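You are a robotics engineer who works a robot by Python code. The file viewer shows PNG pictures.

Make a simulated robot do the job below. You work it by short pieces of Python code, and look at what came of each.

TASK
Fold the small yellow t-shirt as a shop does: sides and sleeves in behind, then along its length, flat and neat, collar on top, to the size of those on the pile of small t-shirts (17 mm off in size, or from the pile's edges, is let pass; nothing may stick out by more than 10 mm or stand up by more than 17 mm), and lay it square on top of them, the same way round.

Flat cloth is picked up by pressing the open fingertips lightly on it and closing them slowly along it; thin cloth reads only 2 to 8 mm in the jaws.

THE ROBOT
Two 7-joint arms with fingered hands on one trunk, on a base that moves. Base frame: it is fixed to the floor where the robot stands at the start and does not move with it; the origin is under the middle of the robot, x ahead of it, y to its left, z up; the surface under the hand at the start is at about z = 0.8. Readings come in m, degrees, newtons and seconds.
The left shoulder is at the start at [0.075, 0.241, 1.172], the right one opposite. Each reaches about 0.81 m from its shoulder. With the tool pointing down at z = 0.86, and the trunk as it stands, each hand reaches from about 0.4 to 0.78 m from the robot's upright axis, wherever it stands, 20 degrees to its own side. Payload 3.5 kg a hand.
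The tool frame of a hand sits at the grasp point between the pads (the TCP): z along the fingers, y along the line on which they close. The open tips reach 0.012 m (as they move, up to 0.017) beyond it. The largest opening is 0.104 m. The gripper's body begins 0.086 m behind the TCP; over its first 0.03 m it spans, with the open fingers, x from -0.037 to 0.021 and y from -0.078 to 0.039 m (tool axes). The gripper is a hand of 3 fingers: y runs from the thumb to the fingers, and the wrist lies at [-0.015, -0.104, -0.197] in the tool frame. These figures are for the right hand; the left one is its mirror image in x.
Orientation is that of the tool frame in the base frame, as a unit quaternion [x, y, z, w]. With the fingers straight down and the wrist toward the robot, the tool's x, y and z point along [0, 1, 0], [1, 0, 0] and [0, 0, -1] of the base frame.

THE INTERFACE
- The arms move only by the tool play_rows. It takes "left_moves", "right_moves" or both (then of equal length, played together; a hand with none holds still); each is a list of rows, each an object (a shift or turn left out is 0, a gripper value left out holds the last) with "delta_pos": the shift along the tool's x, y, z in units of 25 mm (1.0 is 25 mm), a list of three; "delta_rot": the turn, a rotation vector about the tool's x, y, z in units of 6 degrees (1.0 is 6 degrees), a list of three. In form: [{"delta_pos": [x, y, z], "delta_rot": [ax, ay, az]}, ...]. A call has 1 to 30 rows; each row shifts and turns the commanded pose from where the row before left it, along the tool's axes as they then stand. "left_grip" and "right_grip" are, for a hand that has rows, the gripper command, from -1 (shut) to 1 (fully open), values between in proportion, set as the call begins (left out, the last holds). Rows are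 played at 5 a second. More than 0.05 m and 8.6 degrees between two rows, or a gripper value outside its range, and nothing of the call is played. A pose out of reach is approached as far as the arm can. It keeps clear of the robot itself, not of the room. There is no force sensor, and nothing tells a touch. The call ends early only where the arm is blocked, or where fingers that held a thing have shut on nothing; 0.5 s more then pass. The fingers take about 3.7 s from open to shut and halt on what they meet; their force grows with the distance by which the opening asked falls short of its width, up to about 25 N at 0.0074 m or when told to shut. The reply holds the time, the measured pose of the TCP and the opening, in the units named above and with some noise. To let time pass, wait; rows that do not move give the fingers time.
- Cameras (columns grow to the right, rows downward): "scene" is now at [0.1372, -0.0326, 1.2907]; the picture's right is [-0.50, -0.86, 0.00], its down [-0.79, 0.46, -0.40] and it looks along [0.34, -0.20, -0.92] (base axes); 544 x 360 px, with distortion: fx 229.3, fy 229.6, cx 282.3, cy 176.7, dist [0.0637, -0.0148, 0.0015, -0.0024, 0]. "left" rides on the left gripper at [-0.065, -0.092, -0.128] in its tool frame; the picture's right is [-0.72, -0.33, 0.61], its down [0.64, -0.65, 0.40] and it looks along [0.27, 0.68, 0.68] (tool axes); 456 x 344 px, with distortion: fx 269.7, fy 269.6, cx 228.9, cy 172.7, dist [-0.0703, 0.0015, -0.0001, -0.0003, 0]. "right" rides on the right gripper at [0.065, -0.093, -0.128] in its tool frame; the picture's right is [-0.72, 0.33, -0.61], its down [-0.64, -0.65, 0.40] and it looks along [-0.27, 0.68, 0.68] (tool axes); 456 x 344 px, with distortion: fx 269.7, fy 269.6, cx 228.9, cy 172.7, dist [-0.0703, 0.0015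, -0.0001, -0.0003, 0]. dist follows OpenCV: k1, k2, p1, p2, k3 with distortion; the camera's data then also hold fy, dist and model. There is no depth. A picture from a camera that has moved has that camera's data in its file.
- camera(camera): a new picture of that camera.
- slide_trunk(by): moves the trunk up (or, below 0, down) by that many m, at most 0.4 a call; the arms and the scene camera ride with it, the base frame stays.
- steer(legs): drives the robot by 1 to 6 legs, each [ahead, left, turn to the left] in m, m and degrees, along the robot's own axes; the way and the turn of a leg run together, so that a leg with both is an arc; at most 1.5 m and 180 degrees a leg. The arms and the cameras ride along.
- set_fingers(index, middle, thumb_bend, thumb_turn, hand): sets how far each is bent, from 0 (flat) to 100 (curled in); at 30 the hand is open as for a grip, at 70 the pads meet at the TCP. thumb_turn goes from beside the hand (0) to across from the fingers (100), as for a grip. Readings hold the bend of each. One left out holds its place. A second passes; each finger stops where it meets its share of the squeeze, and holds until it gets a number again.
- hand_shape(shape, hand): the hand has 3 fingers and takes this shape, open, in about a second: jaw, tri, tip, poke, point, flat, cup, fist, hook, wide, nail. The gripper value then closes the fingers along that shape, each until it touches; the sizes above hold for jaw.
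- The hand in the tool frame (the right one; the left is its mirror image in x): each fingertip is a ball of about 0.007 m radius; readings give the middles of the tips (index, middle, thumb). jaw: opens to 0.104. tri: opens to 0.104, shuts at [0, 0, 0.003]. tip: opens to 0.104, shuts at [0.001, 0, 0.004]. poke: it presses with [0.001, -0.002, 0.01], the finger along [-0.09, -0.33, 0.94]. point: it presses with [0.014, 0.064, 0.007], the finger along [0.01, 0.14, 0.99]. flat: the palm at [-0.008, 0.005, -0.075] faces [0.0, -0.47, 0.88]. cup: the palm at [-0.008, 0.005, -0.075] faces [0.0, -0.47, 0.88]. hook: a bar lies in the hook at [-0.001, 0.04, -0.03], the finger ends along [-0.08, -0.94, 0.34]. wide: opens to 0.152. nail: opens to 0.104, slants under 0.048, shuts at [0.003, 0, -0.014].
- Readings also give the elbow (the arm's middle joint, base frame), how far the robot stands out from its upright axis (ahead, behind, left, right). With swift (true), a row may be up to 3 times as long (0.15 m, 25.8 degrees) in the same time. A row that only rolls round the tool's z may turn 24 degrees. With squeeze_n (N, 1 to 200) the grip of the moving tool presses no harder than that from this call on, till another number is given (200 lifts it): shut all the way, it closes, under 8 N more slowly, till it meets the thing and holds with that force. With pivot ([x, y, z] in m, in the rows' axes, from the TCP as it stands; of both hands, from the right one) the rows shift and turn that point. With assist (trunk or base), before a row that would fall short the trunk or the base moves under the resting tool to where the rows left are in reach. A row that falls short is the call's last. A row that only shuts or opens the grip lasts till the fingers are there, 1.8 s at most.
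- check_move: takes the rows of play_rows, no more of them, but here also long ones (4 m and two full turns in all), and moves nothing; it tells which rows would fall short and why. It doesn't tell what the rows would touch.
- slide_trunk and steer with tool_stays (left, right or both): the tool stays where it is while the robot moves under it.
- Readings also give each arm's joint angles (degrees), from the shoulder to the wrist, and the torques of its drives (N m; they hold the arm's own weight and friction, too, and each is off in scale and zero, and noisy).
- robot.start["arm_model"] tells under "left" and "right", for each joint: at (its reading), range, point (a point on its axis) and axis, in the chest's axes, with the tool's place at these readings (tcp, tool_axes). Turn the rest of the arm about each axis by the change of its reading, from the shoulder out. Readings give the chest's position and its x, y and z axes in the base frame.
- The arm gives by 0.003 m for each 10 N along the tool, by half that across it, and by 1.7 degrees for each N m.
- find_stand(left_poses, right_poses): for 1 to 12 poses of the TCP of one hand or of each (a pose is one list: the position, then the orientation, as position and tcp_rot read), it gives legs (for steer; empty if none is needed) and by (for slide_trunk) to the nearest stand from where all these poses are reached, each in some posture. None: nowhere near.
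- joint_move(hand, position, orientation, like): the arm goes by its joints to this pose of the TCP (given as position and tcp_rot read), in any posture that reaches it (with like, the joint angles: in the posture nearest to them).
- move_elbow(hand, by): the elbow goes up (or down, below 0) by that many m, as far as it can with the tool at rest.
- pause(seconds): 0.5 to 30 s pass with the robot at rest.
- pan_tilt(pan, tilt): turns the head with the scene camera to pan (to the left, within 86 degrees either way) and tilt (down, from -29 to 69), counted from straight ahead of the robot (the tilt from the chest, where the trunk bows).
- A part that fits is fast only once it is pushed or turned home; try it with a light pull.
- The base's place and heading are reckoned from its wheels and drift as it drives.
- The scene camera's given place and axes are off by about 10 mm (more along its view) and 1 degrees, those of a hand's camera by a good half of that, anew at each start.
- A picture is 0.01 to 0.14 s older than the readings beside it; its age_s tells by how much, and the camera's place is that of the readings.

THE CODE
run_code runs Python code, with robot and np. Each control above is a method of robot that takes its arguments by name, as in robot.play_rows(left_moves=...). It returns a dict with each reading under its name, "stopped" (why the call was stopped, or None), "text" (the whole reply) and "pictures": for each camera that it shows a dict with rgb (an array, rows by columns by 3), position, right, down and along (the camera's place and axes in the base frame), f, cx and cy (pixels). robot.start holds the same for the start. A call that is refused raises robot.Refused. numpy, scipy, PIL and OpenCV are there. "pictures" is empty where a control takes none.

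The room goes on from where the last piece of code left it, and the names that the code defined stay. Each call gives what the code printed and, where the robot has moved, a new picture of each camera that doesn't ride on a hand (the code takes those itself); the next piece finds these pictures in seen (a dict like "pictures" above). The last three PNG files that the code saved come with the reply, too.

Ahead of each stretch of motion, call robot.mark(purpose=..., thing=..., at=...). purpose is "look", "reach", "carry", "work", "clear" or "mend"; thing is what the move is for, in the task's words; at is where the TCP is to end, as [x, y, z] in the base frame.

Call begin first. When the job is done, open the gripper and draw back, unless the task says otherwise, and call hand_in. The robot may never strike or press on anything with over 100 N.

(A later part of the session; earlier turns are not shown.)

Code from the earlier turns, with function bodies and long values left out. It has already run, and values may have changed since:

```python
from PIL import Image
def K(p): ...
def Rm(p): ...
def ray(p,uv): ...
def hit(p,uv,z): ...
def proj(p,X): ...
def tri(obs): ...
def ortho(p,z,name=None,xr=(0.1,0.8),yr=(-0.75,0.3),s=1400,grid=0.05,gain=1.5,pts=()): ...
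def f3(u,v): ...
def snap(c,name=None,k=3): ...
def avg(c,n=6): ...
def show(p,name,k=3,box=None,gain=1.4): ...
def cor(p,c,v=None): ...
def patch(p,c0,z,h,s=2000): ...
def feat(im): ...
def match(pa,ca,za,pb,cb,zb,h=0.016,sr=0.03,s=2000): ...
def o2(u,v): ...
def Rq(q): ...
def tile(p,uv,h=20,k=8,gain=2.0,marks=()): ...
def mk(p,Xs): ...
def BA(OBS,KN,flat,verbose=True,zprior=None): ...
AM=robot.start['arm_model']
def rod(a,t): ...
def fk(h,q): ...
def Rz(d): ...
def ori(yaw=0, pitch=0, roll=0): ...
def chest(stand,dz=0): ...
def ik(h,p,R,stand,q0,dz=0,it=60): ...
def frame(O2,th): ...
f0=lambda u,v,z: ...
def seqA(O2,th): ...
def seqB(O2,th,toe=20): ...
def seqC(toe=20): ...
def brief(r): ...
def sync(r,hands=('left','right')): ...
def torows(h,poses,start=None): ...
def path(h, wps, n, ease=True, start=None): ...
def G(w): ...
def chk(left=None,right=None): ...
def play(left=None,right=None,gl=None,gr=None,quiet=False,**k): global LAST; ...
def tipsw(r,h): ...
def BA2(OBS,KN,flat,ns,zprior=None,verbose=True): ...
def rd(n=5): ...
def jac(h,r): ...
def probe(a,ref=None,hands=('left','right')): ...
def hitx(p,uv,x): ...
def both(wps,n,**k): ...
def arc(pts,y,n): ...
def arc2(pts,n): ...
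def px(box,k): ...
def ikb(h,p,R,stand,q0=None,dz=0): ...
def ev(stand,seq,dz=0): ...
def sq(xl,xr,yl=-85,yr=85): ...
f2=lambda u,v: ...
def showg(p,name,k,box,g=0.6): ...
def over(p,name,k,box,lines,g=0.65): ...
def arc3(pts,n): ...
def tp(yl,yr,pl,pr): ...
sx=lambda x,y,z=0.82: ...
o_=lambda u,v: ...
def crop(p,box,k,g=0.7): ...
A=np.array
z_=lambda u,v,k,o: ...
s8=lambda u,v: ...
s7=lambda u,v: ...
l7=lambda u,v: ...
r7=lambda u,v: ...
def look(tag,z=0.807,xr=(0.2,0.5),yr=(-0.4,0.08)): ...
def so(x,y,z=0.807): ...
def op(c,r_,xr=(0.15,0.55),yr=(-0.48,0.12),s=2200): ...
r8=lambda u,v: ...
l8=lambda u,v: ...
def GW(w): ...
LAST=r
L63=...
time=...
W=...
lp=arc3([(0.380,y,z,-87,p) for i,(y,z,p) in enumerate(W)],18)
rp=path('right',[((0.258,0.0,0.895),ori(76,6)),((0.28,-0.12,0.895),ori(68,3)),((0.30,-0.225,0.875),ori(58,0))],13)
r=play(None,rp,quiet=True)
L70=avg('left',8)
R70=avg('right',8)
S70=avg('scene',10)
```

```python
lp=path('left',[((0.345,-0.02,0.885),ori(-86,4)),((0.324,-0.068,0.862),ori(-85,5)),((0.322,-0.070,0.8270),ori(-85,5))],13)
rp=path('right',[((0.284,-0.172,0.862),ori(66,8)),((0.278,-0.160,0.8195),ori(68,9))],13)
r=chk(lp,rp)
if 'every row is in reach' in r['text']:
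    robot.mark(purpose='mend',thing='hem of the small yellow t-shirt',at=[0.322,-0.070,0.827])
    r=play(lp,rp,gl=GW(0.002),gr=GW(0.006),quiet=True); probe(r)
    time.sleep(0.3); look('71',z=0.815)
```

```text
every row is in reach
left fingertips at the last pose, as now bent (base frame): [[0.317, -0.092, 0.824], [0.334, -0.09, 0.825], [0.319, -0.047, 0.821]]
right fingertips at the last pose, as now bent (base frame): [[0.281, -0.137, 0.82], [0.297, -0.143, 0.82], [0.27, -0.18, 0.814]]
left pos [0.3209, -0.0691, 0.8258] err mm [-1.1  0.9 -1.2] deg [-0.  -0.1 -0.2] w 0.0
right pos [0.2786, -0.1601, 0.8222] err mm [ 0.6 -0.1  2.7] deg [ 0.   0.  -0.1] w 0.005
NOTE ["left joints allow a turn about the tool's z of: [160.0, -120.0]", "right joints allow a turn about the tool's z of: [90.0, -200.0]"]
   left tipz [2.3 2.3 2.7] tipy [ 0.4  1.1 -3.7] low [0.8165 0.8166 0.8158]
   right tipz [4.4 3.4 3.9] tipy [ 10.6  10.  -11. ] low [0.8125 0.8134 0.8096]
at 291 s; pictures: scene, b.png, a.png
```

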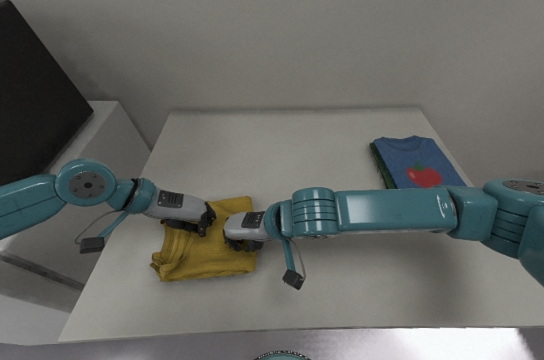

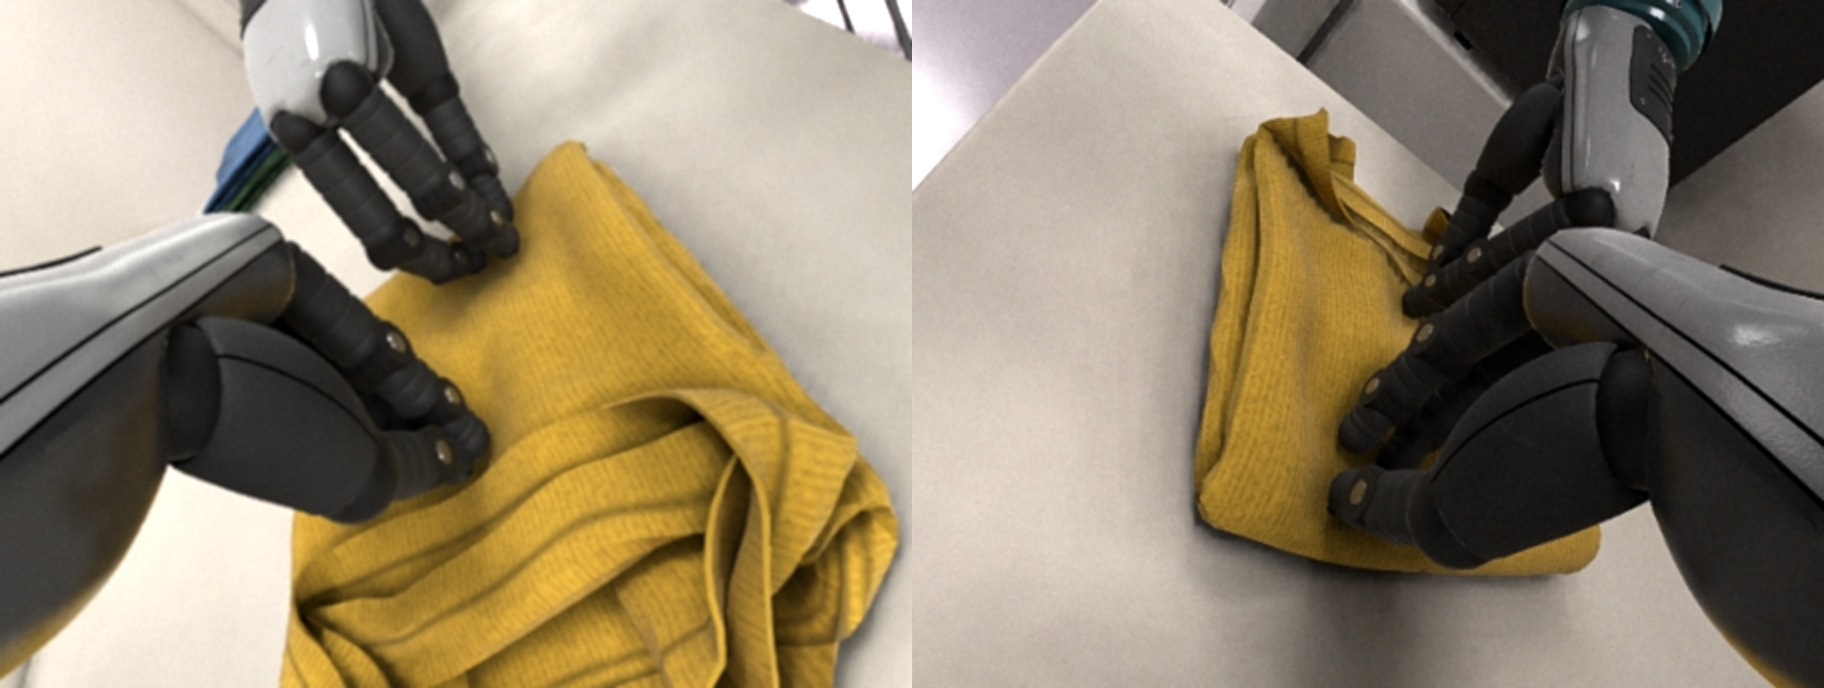

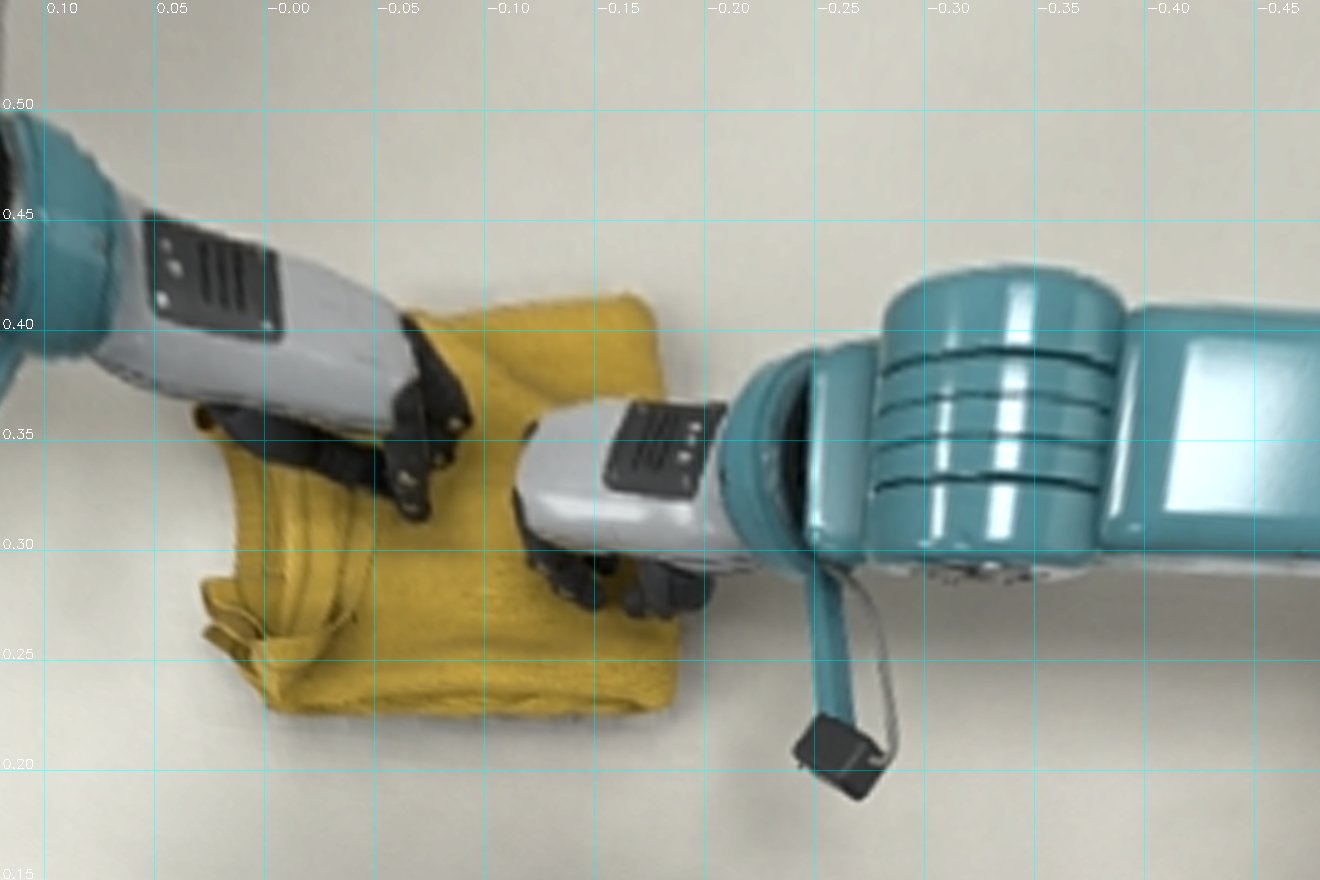

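```python
lp=arc3([(0.322,-0.070,0.827,-85,5),(0.322,-0.058,0.824,-85,4),(0.321,-0.030,0.8235,-85,3),(0.320,0.0,0.821,-85,2),(0.320,0.028,0.820,-85,2),(0.322,0.045,0.84,-85,2),(0.33,0.05,0.868,-85,0)],19)
robot.mark(purpose='mend',thing='hem of the small yellow t-shirt',at=[0.33,0.05,0.868])
r=play(lp,None,quiet=True)
time.sleep(0.3)
def look2(tag):
    Lq=avg('left',5); Rq_=avg('right',5); Sq=avg('scene',8); globals().update({'L'+tag:Lq,'R'+tag:Rq_,'S'+tag:Sq})
    Image.fromarray(np.hstack([crop(Lq,(0,0,456,344),2,0.9),crop(Rq_,(0,0,456,344),2,0.8)])).save('b.png')
    ortho(cor(Sq,'scene'),0.815,'a.png',xr=(0.19,0.46),yr=(-0.24,0.08),s=3500,grid=0.02)
look2('72'); Image.fromarray(crop(L72,(170,20,456,260),5,0.9)).save('c.png')
```

```text
left pos [0.3295, 0.051, 0.8672] err mm [-0.5  1.  -0.8] deg [ 0.  -0.3  0. ] w 0.0
NOTE ["left joints allow a turn about the tool's z of: [150.0, -180.0]"]
at 295 s; pictures: scene, b.png, a.png, c.png
```

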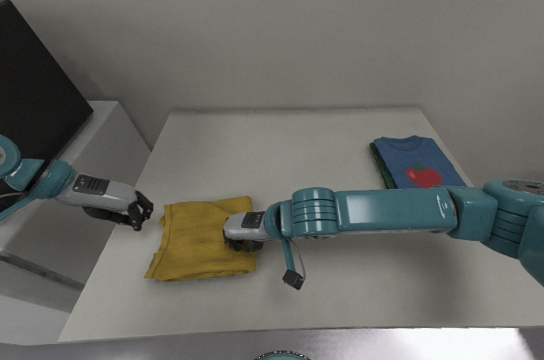

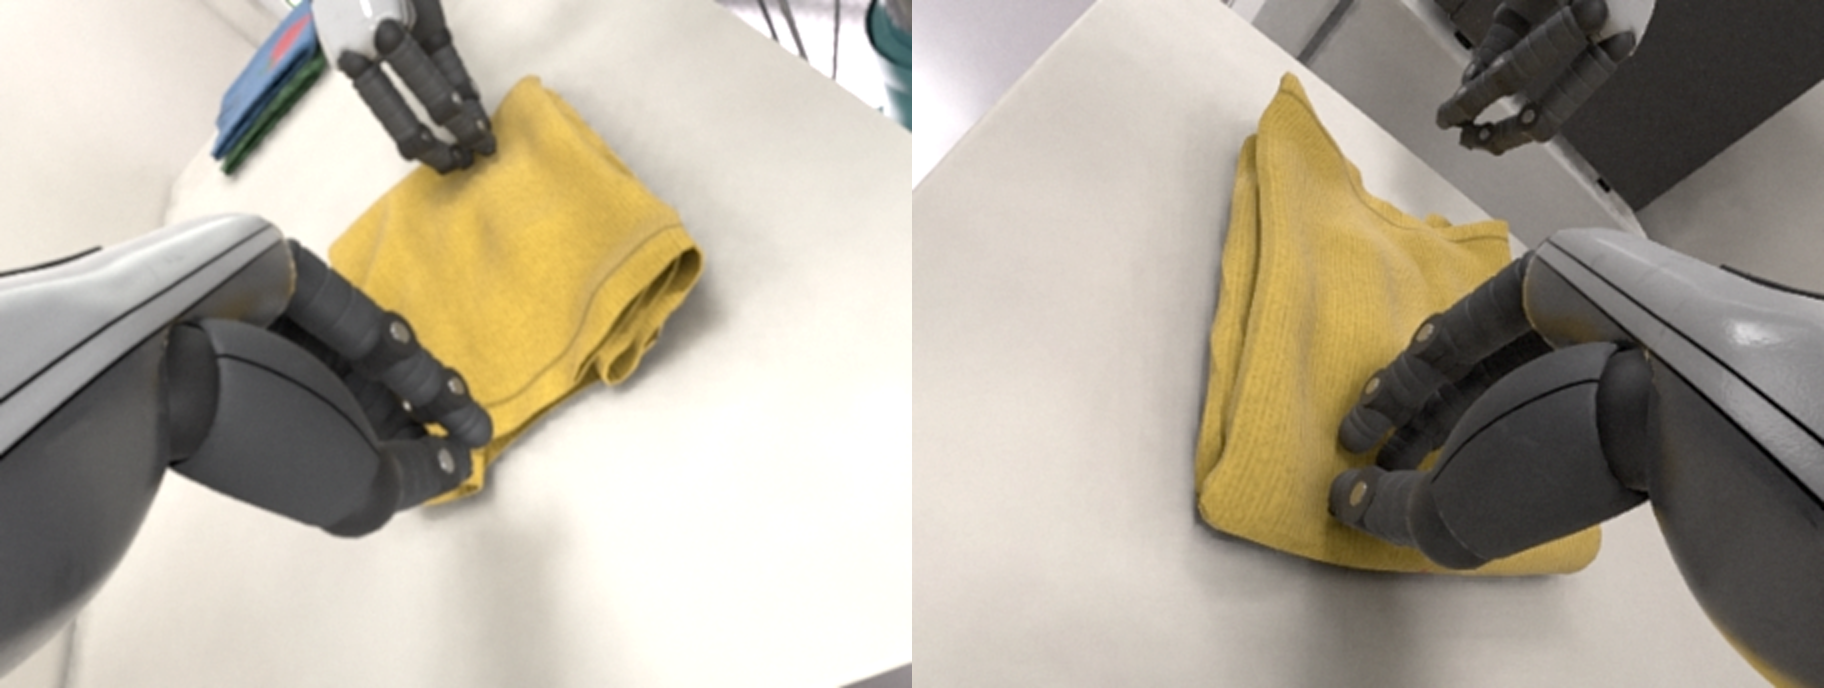

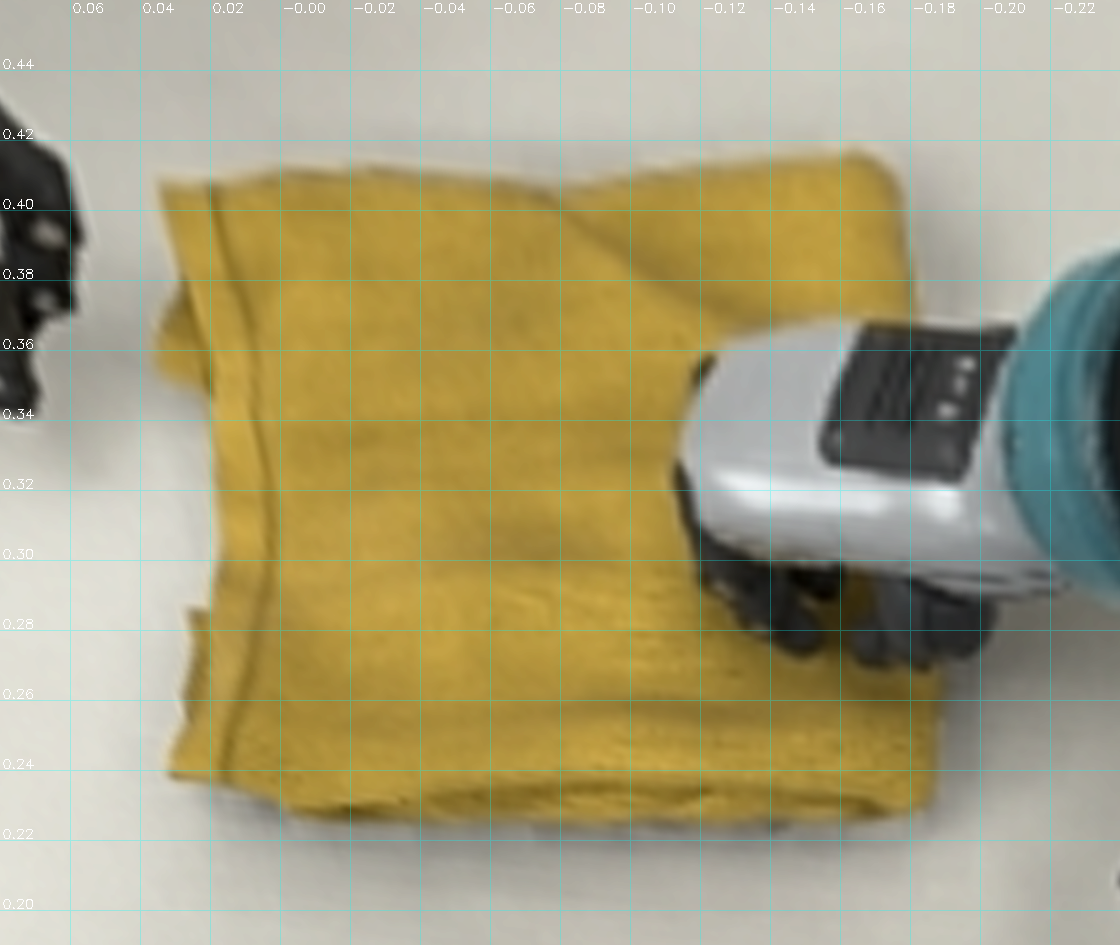

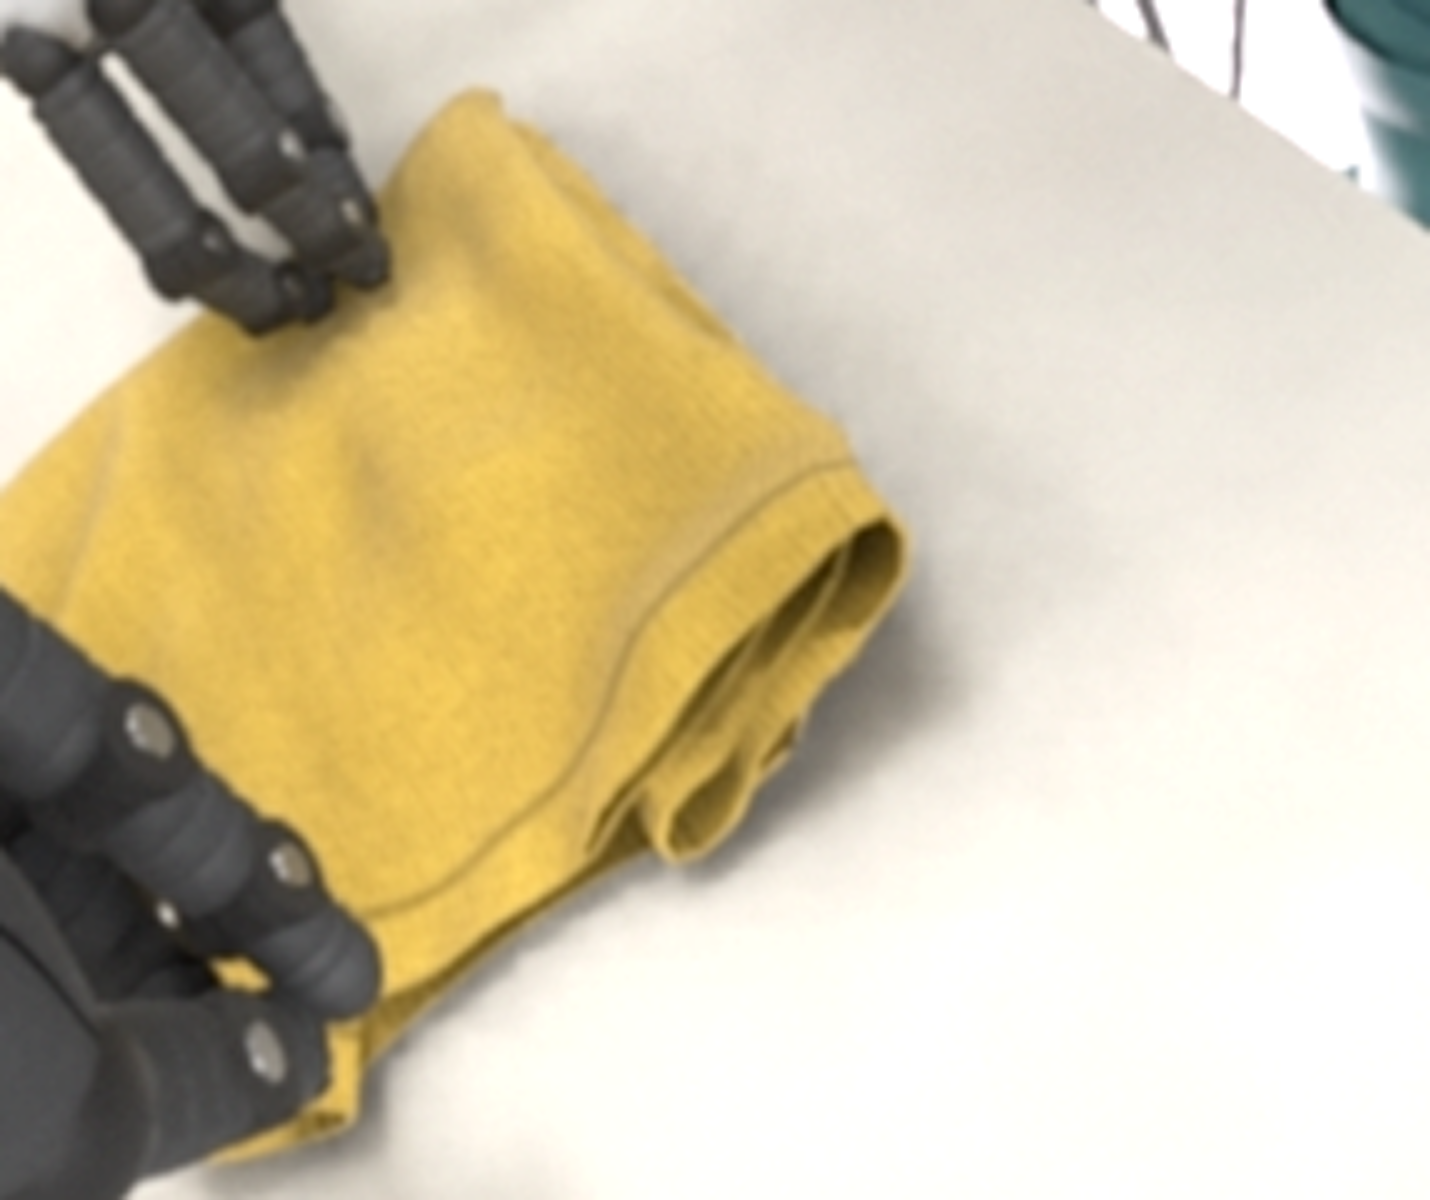

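```python
for nm in ['S0','S1','S2','S3','S35','S41','S62']:
    p=globals()[nm]; print(nm,np.round(p['position'],3))
ims=[]
for nm in ['S0','S35','S68']:
    p=cor(globals()[nm],'scene'); ims.append(ortho(p,0.834,None,xr=(0.33,0.64),yr=(-0.76,-0.50),s=2400,grid=0.02,gain=1.8))
Image.fromarray(np.hstack(ims)).save('a.png')
Image.fromarray(np.hstack([crop(L63,(80,0,220,130),6,0.9),crop(L67,(130,20,270,150),6,0.9)])).save('b.png')
```

```text
S0 [ 0.137 -0.033  1.291]
S1 [ 0.165 -0.066  1.361]
S2 [ 0.162 -0.026  1.31 ]
S3 [ 0.161 -0.021  1.313]
S35 [ 0.071 -0.244  1.313]
S41 [-0.016 -0.141  1.313]
S62 [ 0.064 -0.222  1.314]
at 295 s; pictures: a.png, b.png
```

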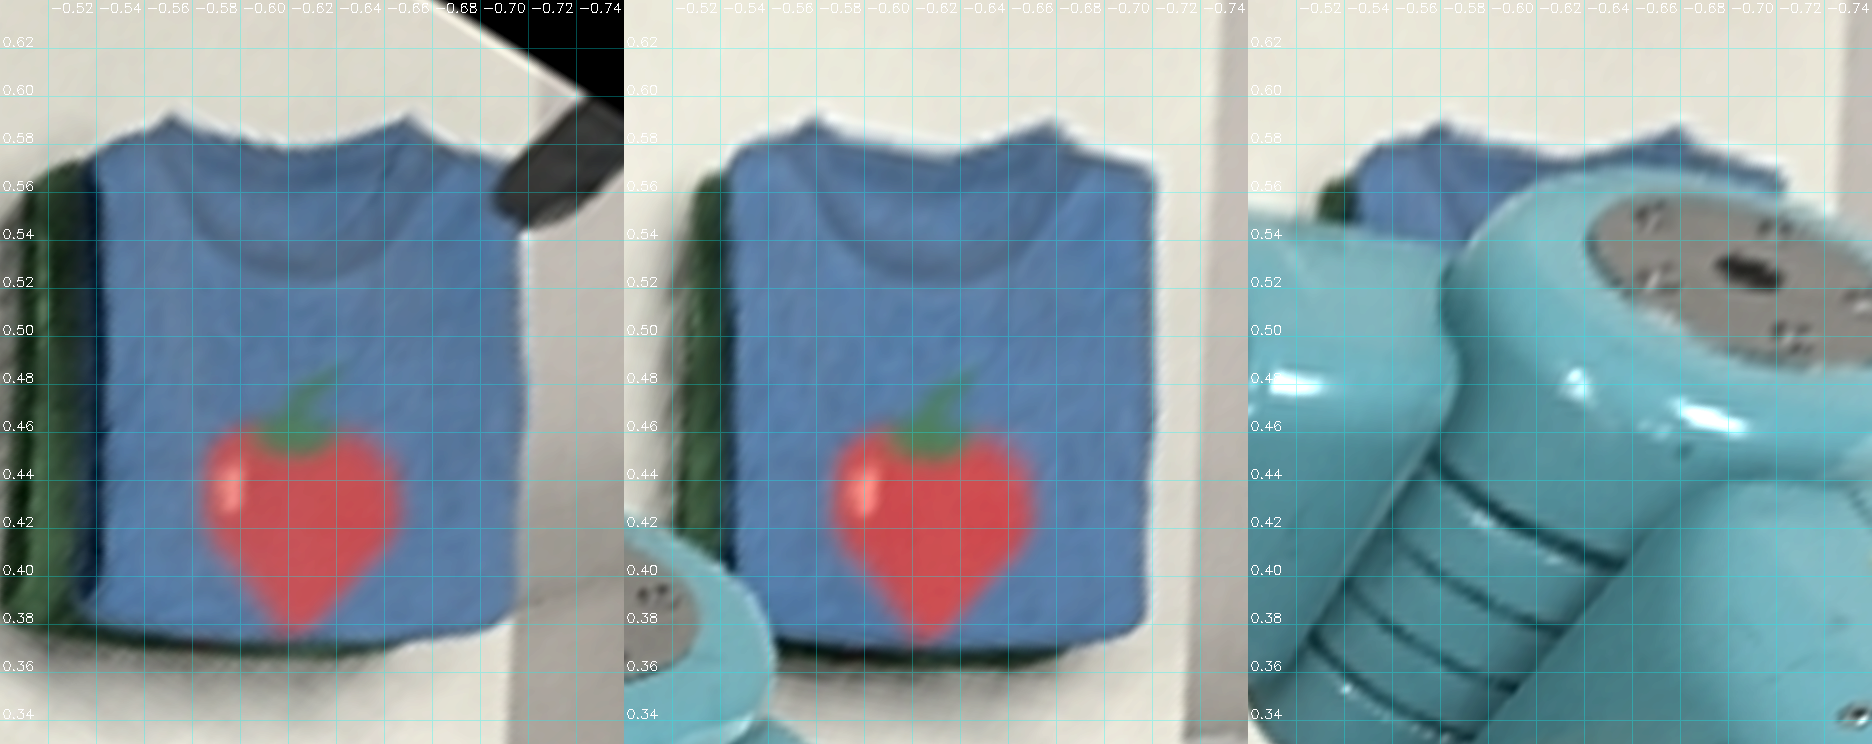

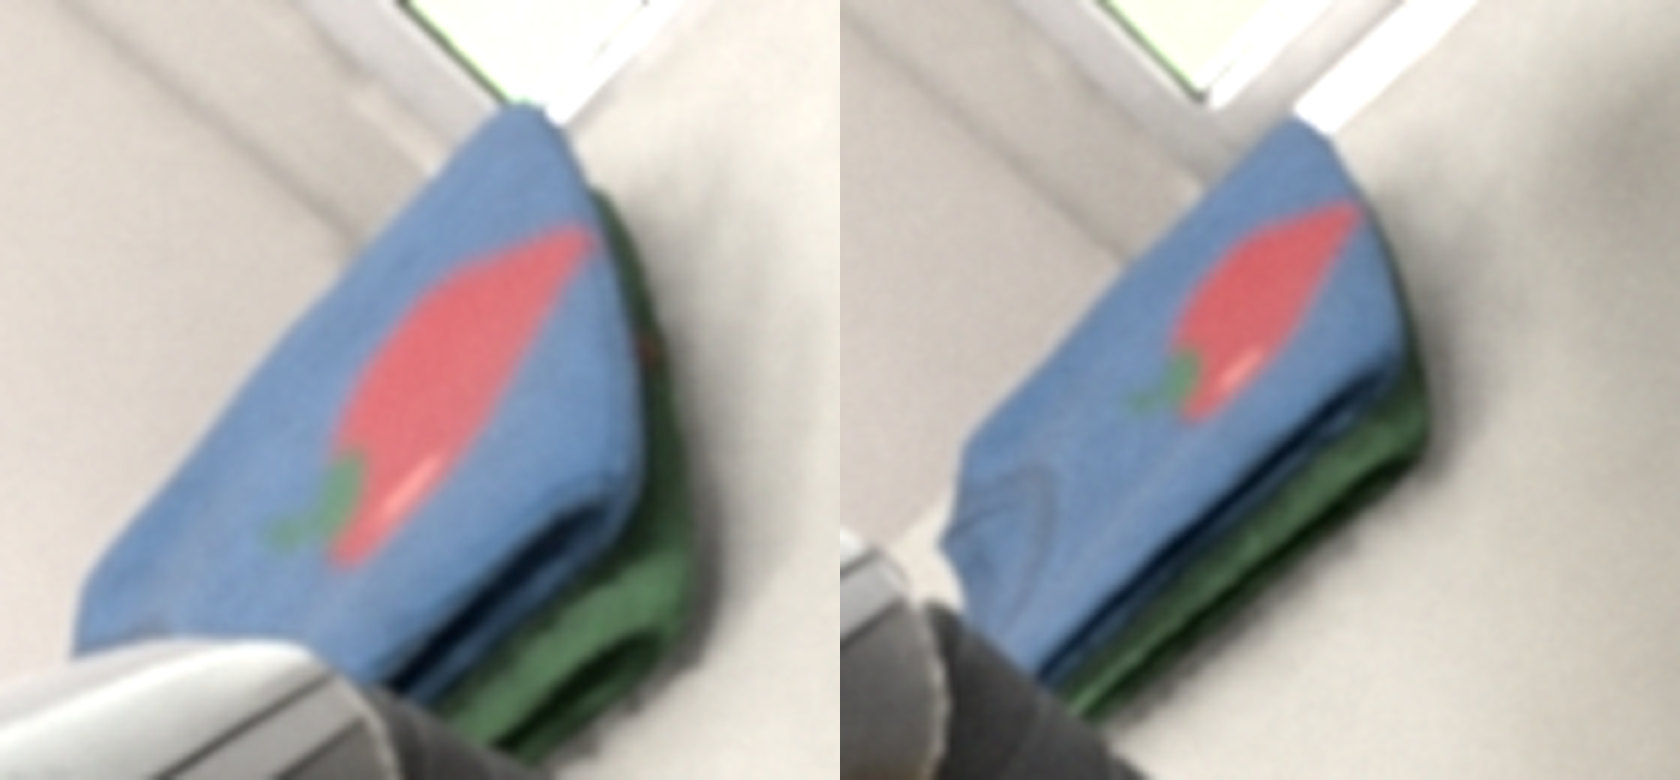

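```python
print([l for l in LAST['text'].split('\n') if l.startswith('stands out')])
def ev2(stand,seq,dz=0):
    q={'left':None,'right':None}; print('stand',stand,dz)
    for name,pl,Rl,prr,Rr_ in seq:
        s=name.ljust(6)
        for h,p,R in(('left',pl,Rl),('right',prr,Rr_)):
            q[h],e,pts=ikb(h,p,R,stand,q[h],dz)
            d=np.linalg.norm(pts[5]-pts[1])
            s+=f' |{h[0]} e{e*1000:3.0f} d{d:.2f} el{np.round(pts[3],2).tolist()} q{np.round(q[h]).astype(int).tolist()}'
        print(s)
print({h:[j['range'] for j in (AM[h]['joints'] if isinstance(AM[h],dict) and 'joints' in AM[h] else AM[h])] for h in('left','right')})
seqP=[('pinch',A([0.382,-0.172,0.817]),ori(-106,-8),A([0.252,-0.176,0.817]),ori(-72,-8)),
('mid',A([0.382,-0.13,0.93]),ori(-106,0),A([0.252,-0.13,0.93]),ori(-72,0)),
('up',A([0.382,-0.06,1.04]),ori(-106,5),A([0.252,-0.06,1.04]),ori(-72,5))]
for s_ in [(-0.10,-0.05,0),(-0.10,0.02,-15),(-0.10,0.08,-25),(-0.06,0.134,-30),(-0.13,0.0,-15)]: ev2(s_,seqP)
```

```text
['stands out: [0.49, 0.24, 0.58, 0.41]']
Traceback (most recent call last):
  File "code126", line 11, in <module>
    print({h:[j['range'] for j in (AM[h]['joints'] if isinstance(AM[h],dict) and 'joints' in AM[h] else AM[h])] for h in('left','right')})
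              ~^^^^^^^^^
TypeError: string indices must be integers, not 'str'
at 295 s; pictures: none, as the robot has not moved
```

```python
print(AM['right'])
seqP=[('pinch',A([0.382,-0.172,0.817]),ori(-106,-8),A([0.252,-0.176,0.817]),ori(-72,-8)),
('mid',A([0.382,-0.13,0.93]),ori(-106,0),A([0.252,-0.13,0.93]),ori(-72,0)),
('up',A([0.382,-0.06,1.04]),ori(-106,5),A([0.252,-0.06,1.04]),ori(-72,5))]
for s_ in [(-0.10,-0.05,0),(-0.10,0.02,-15),(-0.10,0.08,-25),(-0.06,0.134,-30),(-0.13,0.0,-15)]: ev2(s_,seqP)
```

```text
{'at': [15.42, 75.08, 21.07, 130.44, 73.64, -90.71, 33.62], 'range': [[-66.0, 170.0], [-23.0, 147.0], [-147.0, 147.0], [2.0, 144.0], [-164.0, 164.0], [-115.0, 115.0], [-172.0, 172.0]], 'point': [[0.02, -0.1735, 0.0], [0.02, -0.2405, 0.0], [0.0262, -0.328, -0.0225], [0.0638, -0.5346, -0.0581], [0.1312, -0.5079, 0.0012], [0.2391, -0.4026, 0.1157], [0.2785, -0.4026, 0.0774]], 'axis': [[0.0, -1.0, 0.0], [-0.964, 0.0, -0.2659], [0.0685, -0.9663, -0.2483], [-0.5863, -0.2403, 0.7736], [0.57, 0.5562, 0.6048], [0.3872, -0.831, 0.3994], [0.7176, -0.0004, -0.6965]], 'slides': [False, False, False, False, False, False, False], 'tcp': [0.3726, -0.3877, -0.0632], 'tool_axes': [[-0.0019, 1.0, -0.0026], [0.9881, 0.0023, 0.1539], [0.1539, -0.0022, -0.9881]], 'A': array([[ 0.00000000e+00, -1.00000000e+00,  0.00000000e+00],
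       [-9.64000574e-01,  0.00000000e+00, -2.65900158e-01],
       [ 6.84972317e-02, -9.66260949e-01, -2.48289966e-01],
       [-5.86315027e-01, -2.40306159e-01,  7.73619828e-01],
       [ 5.69988179e-01,  5.56188465e-01,  6.04787457e-01],
       [ 3.87198993e-01, -8.30997839e-01,  3.99398962e-01],
       [ 7.17577694e-01, -3.99987567e-04, -6.96478350e-01]]), 'P': array([[ 0.02  , -0.1735,  0.    ],
       [ 0.02  , -0.2405,  0.    ],
       [ 0.0262, -0.328 , -0.0225],
       [ 0.0638, -0.5346, -0.0581],
       [ 0.1312, -0.5079,  0.0012],
       [ 0.2391, -0.4026,  0.1157],
       [ 0.2785, -0.4026,  0.0774]]), 'Rg': array([[ -66.,  170.],
       [ -23.,  147.],
       [-147.,  147.],
       [   2.,  144.],
       [-164.,  164.],
       [-115.,  115.],
       [-172.,  172.]]), 'RT': array([[-0.00191699,  0.98808455,  0.15390014],
       [ 0.99999488,  0.00228872, -0.00223828],
       [-0.00256385,  0.15389506, -0.98808387]])}
stand (-0.1, -0.05, 0) 0
pinch  |l e  0 d0.55 el[0.25, 0.12, 1.06] q[77, -8, -81, 50, 89, -66, -55] |r e 13 d0.34 el[0.24, -0.38, 1.06] q[77, 23, -99, 121, 60, -113, 170]
mid    |l e  0 d0.51 el[0.27, 0.19, 1.09] q[82, 7, -73, 71, 96, -73, -48] |r e 21 d0.35 el[0.2, -0.21, 1.35] q[139, -12, -130, 117, 114, -72, 170]
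up     |l e  0 d0.48 el[0.26, 0.26, 1.14] q[90, 19, -65, 81, 108, -81, -45] |r e  0 d0.42 el[0.18, -0.19, 1.37] q[144, -15, -113, 100, 124, -97, 165]
stand (-0.1, 0.02, -15) 0
pinch  |l e  0 d0.53 el[0.3, 0.15, 1.06] q[76, 4, -81, 61, 85, -62, -41] |r e  0 d0.36 el[0.16, -0.38, 1.08] q[82, 19, -102, 114, 56, -108, 155]
mid    |l e  0 d0.48 el[0.32, 0.22, 1.09] q[81, 19, -71, 82, 91, -68, -34] |r e  0 d0.36 el[0.19, -0.28, 1.27] q[120, -1, -115, 115, 91, -95, 167]
up     |l e  0 d0.44 el[0.32, 0.29, 1.13] q[87, 32, -63, 93, 103, -75, -32] |r e  0 d0.41 el[0.14, -0.19, 1.36] q[141, -15, -109, 101, 114, -97, 158]
stand (-0.1, 0.08, -25) 0
pinch  |l e  0 d0.53 el[0.33, 0.16, 1.06] q[77, 9, -80, 61, 83, -60, -34] |r e  0 d0.39 el[0.08, -0.35, 1.07] q[79, 19, -97, 109, 49, -105, 138]
mid    |l e  0 d0.47 el[0.36, 0.23, 1.09] q[80, 24, -71, 84, 88, -66, -27] |r e  0 d0.37 el[0.14, -0.28, 1.25] q[115, 2, -112, 112, 82, -98, 155]
up     |l e  0 d0.42 el[0.36, 0.31, 1.13] q[87, 38, -62, 98, 100, -73, -24] |r e  0 d0.41 el[0.11, -0.18, 1.35] q[138, -13, -107, 102, 105, -97, 150]
stand (-0.06, 0.134, -30) 0
pinch  |l e  0 d0.52 el[0.37, 0.17, 1.06] q[76, 7, -81, 64, 79, -58, -24] |r e  0 d0.36 el[0.06, -0.34, 1.06] q[77, 26, -95, 114, 44, -105, 131]
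mid    |l e  0 d0.46 el[0.41, 0.24, 1.09] q[81, 23, -72, 89, 82, -64, -16] |r e  0 d0.34 el[0.13, -0.28, 1.24] q[114, 9, -112, 121, 76, -98, 153]
up     |l e  0 d0.40 el[0.42, 0.32, 1.13] q[87, 37, -64, 104, 94, -69, -12] |r e  0 d0.36 el[0.11, -0.18, 1.36] q[140, -6, -107, 114, 102, -94, 151]
stand (-0.13, 0.0, -15) 0
pinch  |l e  0 d0.54 el[0.27, 0.13, 1.06] q[77, 5, -79, 55, 88, -64, -48] |r e  0 d0.40 el[0.14, -0.37, 1.08] q[82, 14, -101, 106, 56, -106, 151]
mid    |l e  0 d0.49 el[0.29, 0.21, 1.09] q[81, 20, -70, 77, 94, -71, -41] |r e  0 d0.40 el[0.17, -0.28, 1.25] q[117, -4, -114, 105, 91, -97, 162]
up     |l e  0 d0.46 el[0.29, 0.28, 1.13] q[87, 33, -62, 87, 105, -78, -39] |r e  0 d0.45 el[0.13, -0.2, 1.34] q[137, -18, -109, 91, 110, -101, 153]
at 295 s; pictures: none, as the robot has not moved
```

```python
lp=path('left',[((0.325,0.04,0.872),ori(-50,0)),((0.318,-0.005,0.866),ori(-12,0.5)),((0.317,-0.024,0.84),ori(-6,0.7)),((0.317,-0.024,0.8125),ori(-6,0.7))],20)
lp2=arc3([(0.317,-0.024,0.8125,-6,0.7),(0.317,-0.012,0.811,-5,0.7),(0.317,0.002,0.809,-4,0.7),(0.317,0.014,0.8075,-3,0.7),(0.317,0.02,0.83,-3,0.7),(0.32,0.03,0.865,-20,0.7)],14)
r=chk(lp,None)
if 'every row is in reach' in r['text']:
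    robot.mark(purpose='work',thing='hem corners of the small yellow t-shirt',at=[0.317,0.014,0.8075])
    r=play(lp,None,gl=0.76,quiet=True); probe(r,hands=('left',))
    r=play(lp2,None,quiet=True)
    time.sleep(0.3); look2('73')
```

```text
every row is in reach
left fingertips at the last pose, as now bent (base frame): [[0.318, -0.031, 0.808], [0.322, -0.012, 0.808], [0.313, -0.021, 0.812]]
left pos [0.3162, -0.0232, 0.812] err mm [-0.8  0.8 -0.5] deg [0.  0.  0.1] w 0.1325
NOTE ["left joints allow a turn about the tool's z of: [240.0, -50.0]"]
   left tipz [-6.  -4.5 -6.7] tipy [ 74.3  74.3 -74.9] low [0.8118 0.8103 0.8109]
Traceback (most recent call last):
  File "code128", line 7, in <module>
    r=play(lp2,None,quiet=True)
  File "code14", line 37, in play
    r=robot.play_rows(**kw); LAST=r
Refused: row 14 steps farther than a row can; nothing moved
at 300 s; pictures: scene
```

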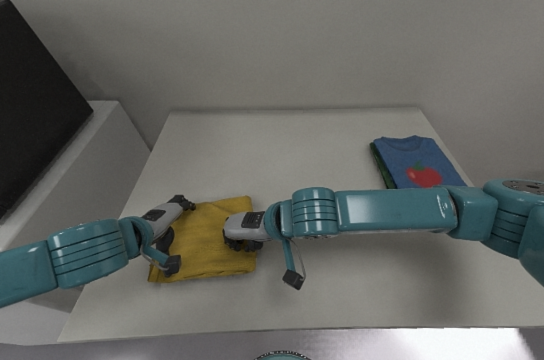

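```python
lp2=arc3([(0.317,-0.024,0.8125,-6,0.7),(0.317,-0.012,0.811,-5,0.7),(0.317,0.002,0.809,-4,0.7),(0.317,0.014,0.8075,-3,0.7),(0.317,0.018,0.83,-3,0.7)],11)
r=play(lp2,None,quiet=True)
lp=path('left',[((0.32,0.03,0.862),ori(-14,0)),((0.33,0.03,0.885),ori(-45,0))],10)
rp=path('right',[((0.278,-0.162,0.85),ori(66,8)),((0.29,-0.25,0.89),ori(40,0))],10)
robot.mark(purpose='clear',thing='small yellow t-shirt',at=[0.33,0.03,0.885])
r=play(lp,rp,gl=GW(0.04),gr=GW(0.04),quiet=True)
time.sleep(0.3); look2('73')
```

```text
left pos [0.3163, 0.0196, 0.8286] err mm [-0.7  1.6 -1.4] deg [-0.1 -0.1 -0.2] w 0.133
NOTE ["left joints allow a turn about the tool's z of: [240.0, -50.0]"]
left pos [0.3301, 0.0313, 0.8838] err mm [ 0.1  1.3 -1.2] deg [-0.2 -0.1 -0.1] w 0.0408
right pos [0.2905, -0.2504, 0.8912] err mm [ 0.5 -0.4  1.2] deg [0.3 0.  0.1] w 0.0389
NOTE ["left joints allow a turn about the tool's z of: [190.0, -140.0]", "right joints allow a turn about the tool's z of: [110.0, -220.0]"]
at 306 s; pictures: scene, b.png, a.png
```

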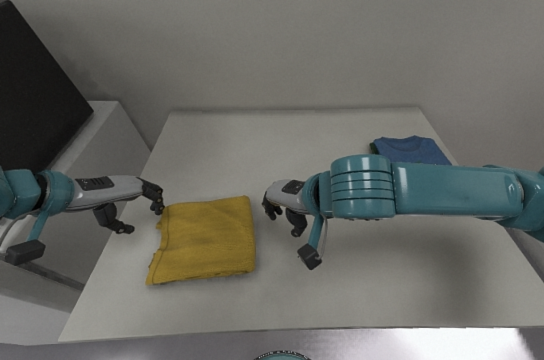

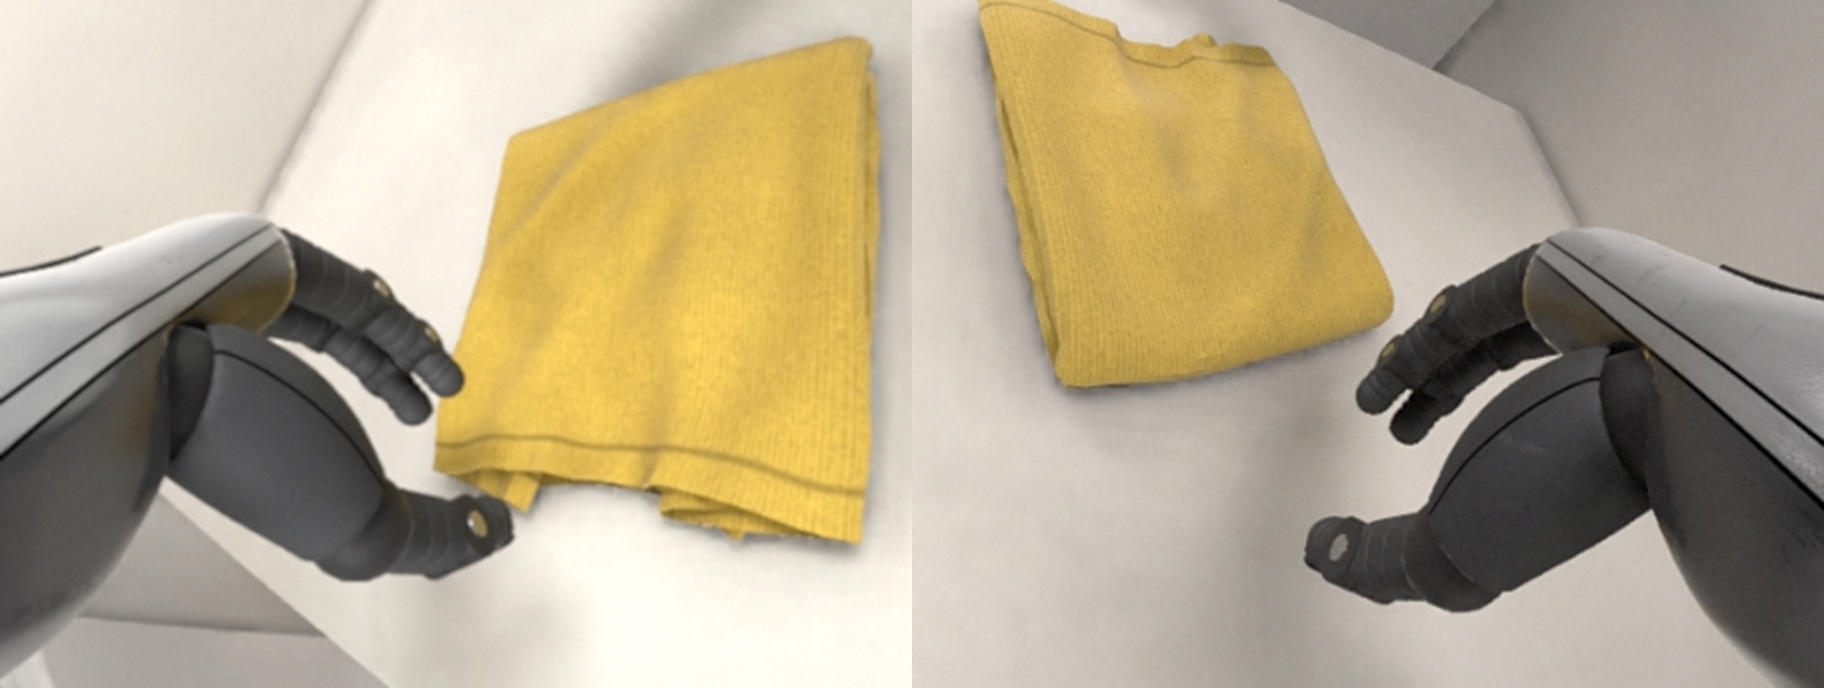

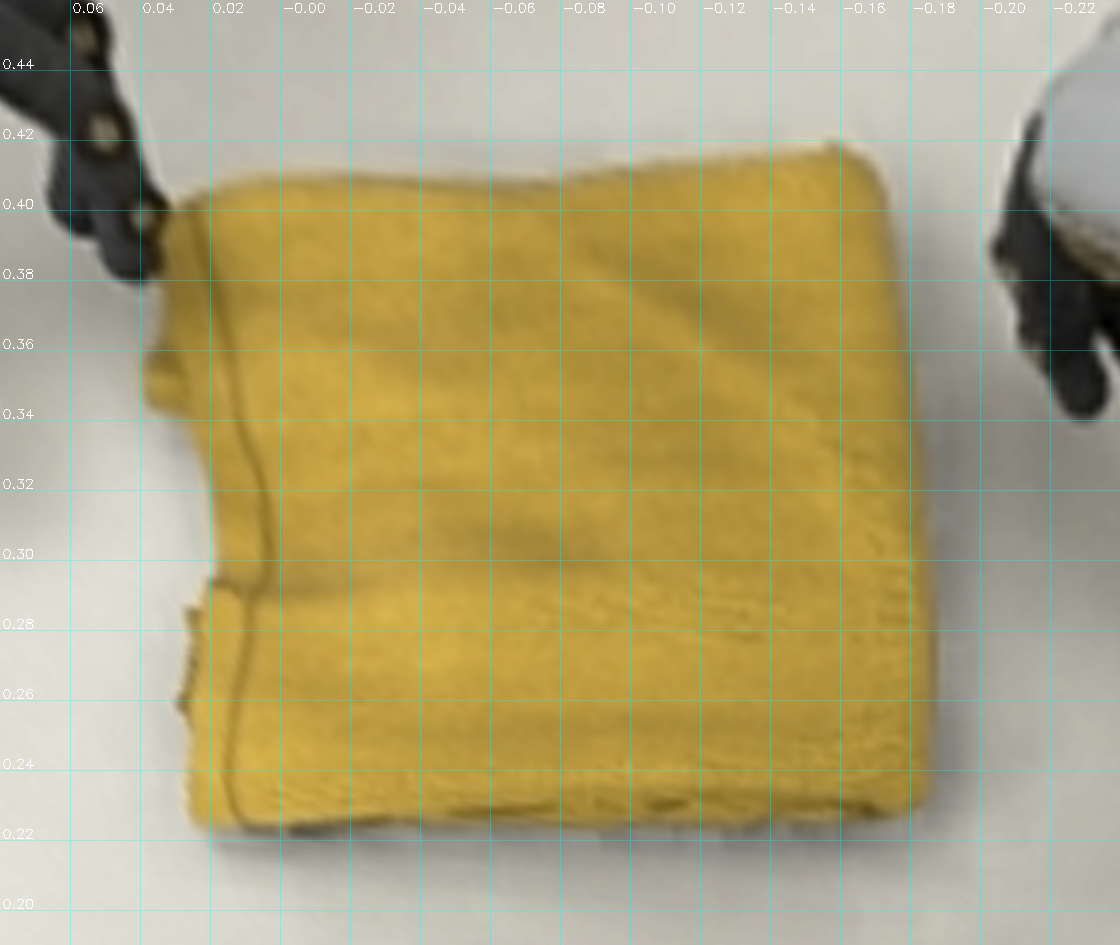

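```python
def torob(p,R,st_new,st_cur):
    q=Rz(st_cur[2])@Rz(-st_new[2])@(A(p)-[st_new[0],st_new[1],0])+[st_cur[0],st_cur[1],0]
    return q,Rz(st_cur[2]-st_new[2])@R
cur=LAST['robot x, y, heading']; new=(-0.10,0.04,-20)
gl_=torob([0.386,-0.170,0.875],ori(-104,-6),new,cur); gr_=torob([0.250,-0.178,0.875],ori(-66,-6),new,cur)
print(gl_[0],gr_[0])
lp=path('left',[((0.40,-0.08,0.895),ori(-68,-2)),gl_],20); rp=path('right',[((0.295,-0.285,0.89),ori(0,-2)),gr_],20)
r=chk(lp,rp)
if 'every row is in reach' in r['text']:
    robot.mark(purpose='reach',thing='fold end of the small yellow t-shirt',at=[0.386,-0.170,0.875])
    r=play(lp,rp,gl=GW(0.04),gr=GW(0.04),quiet=False)
```

```text
[ 0.42361484 -0.24481366  0.875     ] [ 0.29855281 -0.29884594  0.875     ]
every row is in reach
left fingertips at the last pose, as now bent (base frame): [[0.42, -0.271, 0.867], [0.437, -0.269, 0.867], [0.42, -0.216, 0.874]]
right fingertips at the last pose, as now bent (base frame): [[0.321, -0.313, 0.869], [0.309, -0.325, 0.869], [0.279, -0.278, 0.876]]
left pos [0.4238, -0.2443, 0.874] err mm [ 0.2  0.5 -1. ] deg [0.1 0.  0.1] w 0.0408
right pos [0.2992, -0.2986, 0.8757] err mm [0.6 0.2 0.7] deg [0.  0.1 0.1] w 0.0389
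NOTE ["left joints allow a turn about the tool's z of: [40.0, -70.0]", "right joints allow a turn about the tool's z of: [30.0, -110.0]"]
t 310.9 stopped None base [-0.1049, -0.2137, -0.0] chest [-0.0472, -0.2149, 1.1758]
  left [0.4238, -0.2443, 0.874] [0.997, 0.053, -0.003, -0.053] w 0.0408 q [80.2, 12.0, -78.0, 72.3, 84.7, -64.2, -29.1] elb [0.259, 0.062, 1.082]
     tips [[-0.0054, 0.0279, 0.004], [0.0105, 0.0266, 0.0038], [0.0, -0.0275, 0.0025]] bend [55.0, 55.0, 54.0, 100.0] tq [8.39, -1.98, 8.71, 1.97, 0.27, 0.55, 0.23]
  right [0.2992, -0.2986, 0.8757] [0.926, 0.375, -0.02, -0.049] w 0.0389 q [83.4, 19.4, -93.6, 119.7, 54.9, -115.2, 142.8] elb [0.256, -0.528, 1.093]
     tips [[0.0057, 0.0278, 0.0044], [-0.0111, 0.0269, 0.0035], [0.0007, -0.0276, 0.0029]] bend [55.0, 55.0, 55.0, 100.0] tq [11.99, -0.68, 4.07, 1.32, -0.44, -0.34, 0.01]
at 311 s; pictures: scene
```

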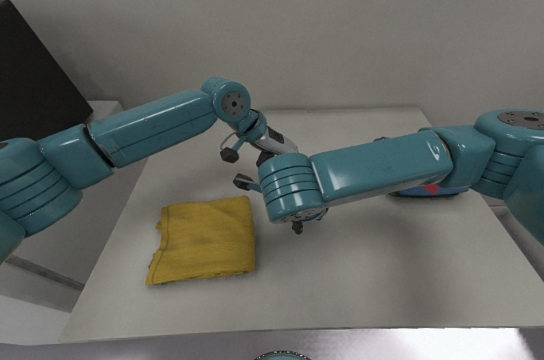

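```python
r=robot.steer(legs=[[-0.039,0.251,-20]]); LAST=r; sync(r); brief(r)
time.sleep(0.3)
L74=avg('left',5); R74=avg('right',5); S74=avg('scene',6)
Image.fromarray(np.hstack([crop(L74,(0,0,456,344),2,0.9),crop(R74,(0,0,456,344),2,0.8)])).save('b.png')
a=ortho(cor(L74,'left'),0.815,None,xr=(0.2,0.44),yr=(-0.24,-0.06),s=4000,grid=0.01,gain=1.0,pts=list(tipsw(r,'left'))+list(tipsw(r,'right')))
b=ortho(cor(R74,'right'),0.815,None,xr=(0.2,0.44),yr=(-0.24,-0.06),s=4000,grid=0.01,gain=1.3,pts=list(tipsw(r,'left'))+list(tipsw(r,'right')))
Image.fromarray(np.hstack([a,b])).save('c.png')
ortho(cor(S74,'scene'),0.815,'a.png',xr=(0.19,0.46),yr=(-0.24,0.08),s=3500,grid=0.02)
```

```text
t 313.1 stopped None base [-0.0989, 0.0439, -19.9] chest [-0.0458, 0.0271, 1.1757]
  left [0.3876, -0.1593, 0.8744] [0.992, -0.118, 0.006, -0.052] w 0.0408 q [80.2, 12.1, -78.0, 72.4, 84.7, -64.2, -29.0] elb [0.336, 0.184, 1.082]
     tips [[-0.0054, 0.0279, 0.004], [0.0105, 0.0266, 0.0038], [0.0, -0.0275, 0.0025]] bend [55.0, 55.0, 54.0, 100.0] tq [8.51, -2.29, 8.43, 1.78, 0.32, 0.62, 0.17]
  right [0.2515, -0.1687, 0.876] [0.976, 0.211, -0.011, -0.051] w 0.0389 q [83.4, 19.5, -93.6, 119.8, 54.9, -115.2, 142.8] elb [0.134, -0.371, 1.093]
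     tips [[0.0057, 0.0278, 0.0044], [-0.0111, 0.0269, 0.0035], [0.0007, -0.0276, 0.0029]] bend [55.0, 55.0, 55.0, 100.0] tq [12.07, -0.29, 4.39, 0.77, -0.37, -0.3, -0.02]
at 313 s; pictures: scene, b.png, c.png, a.png
```

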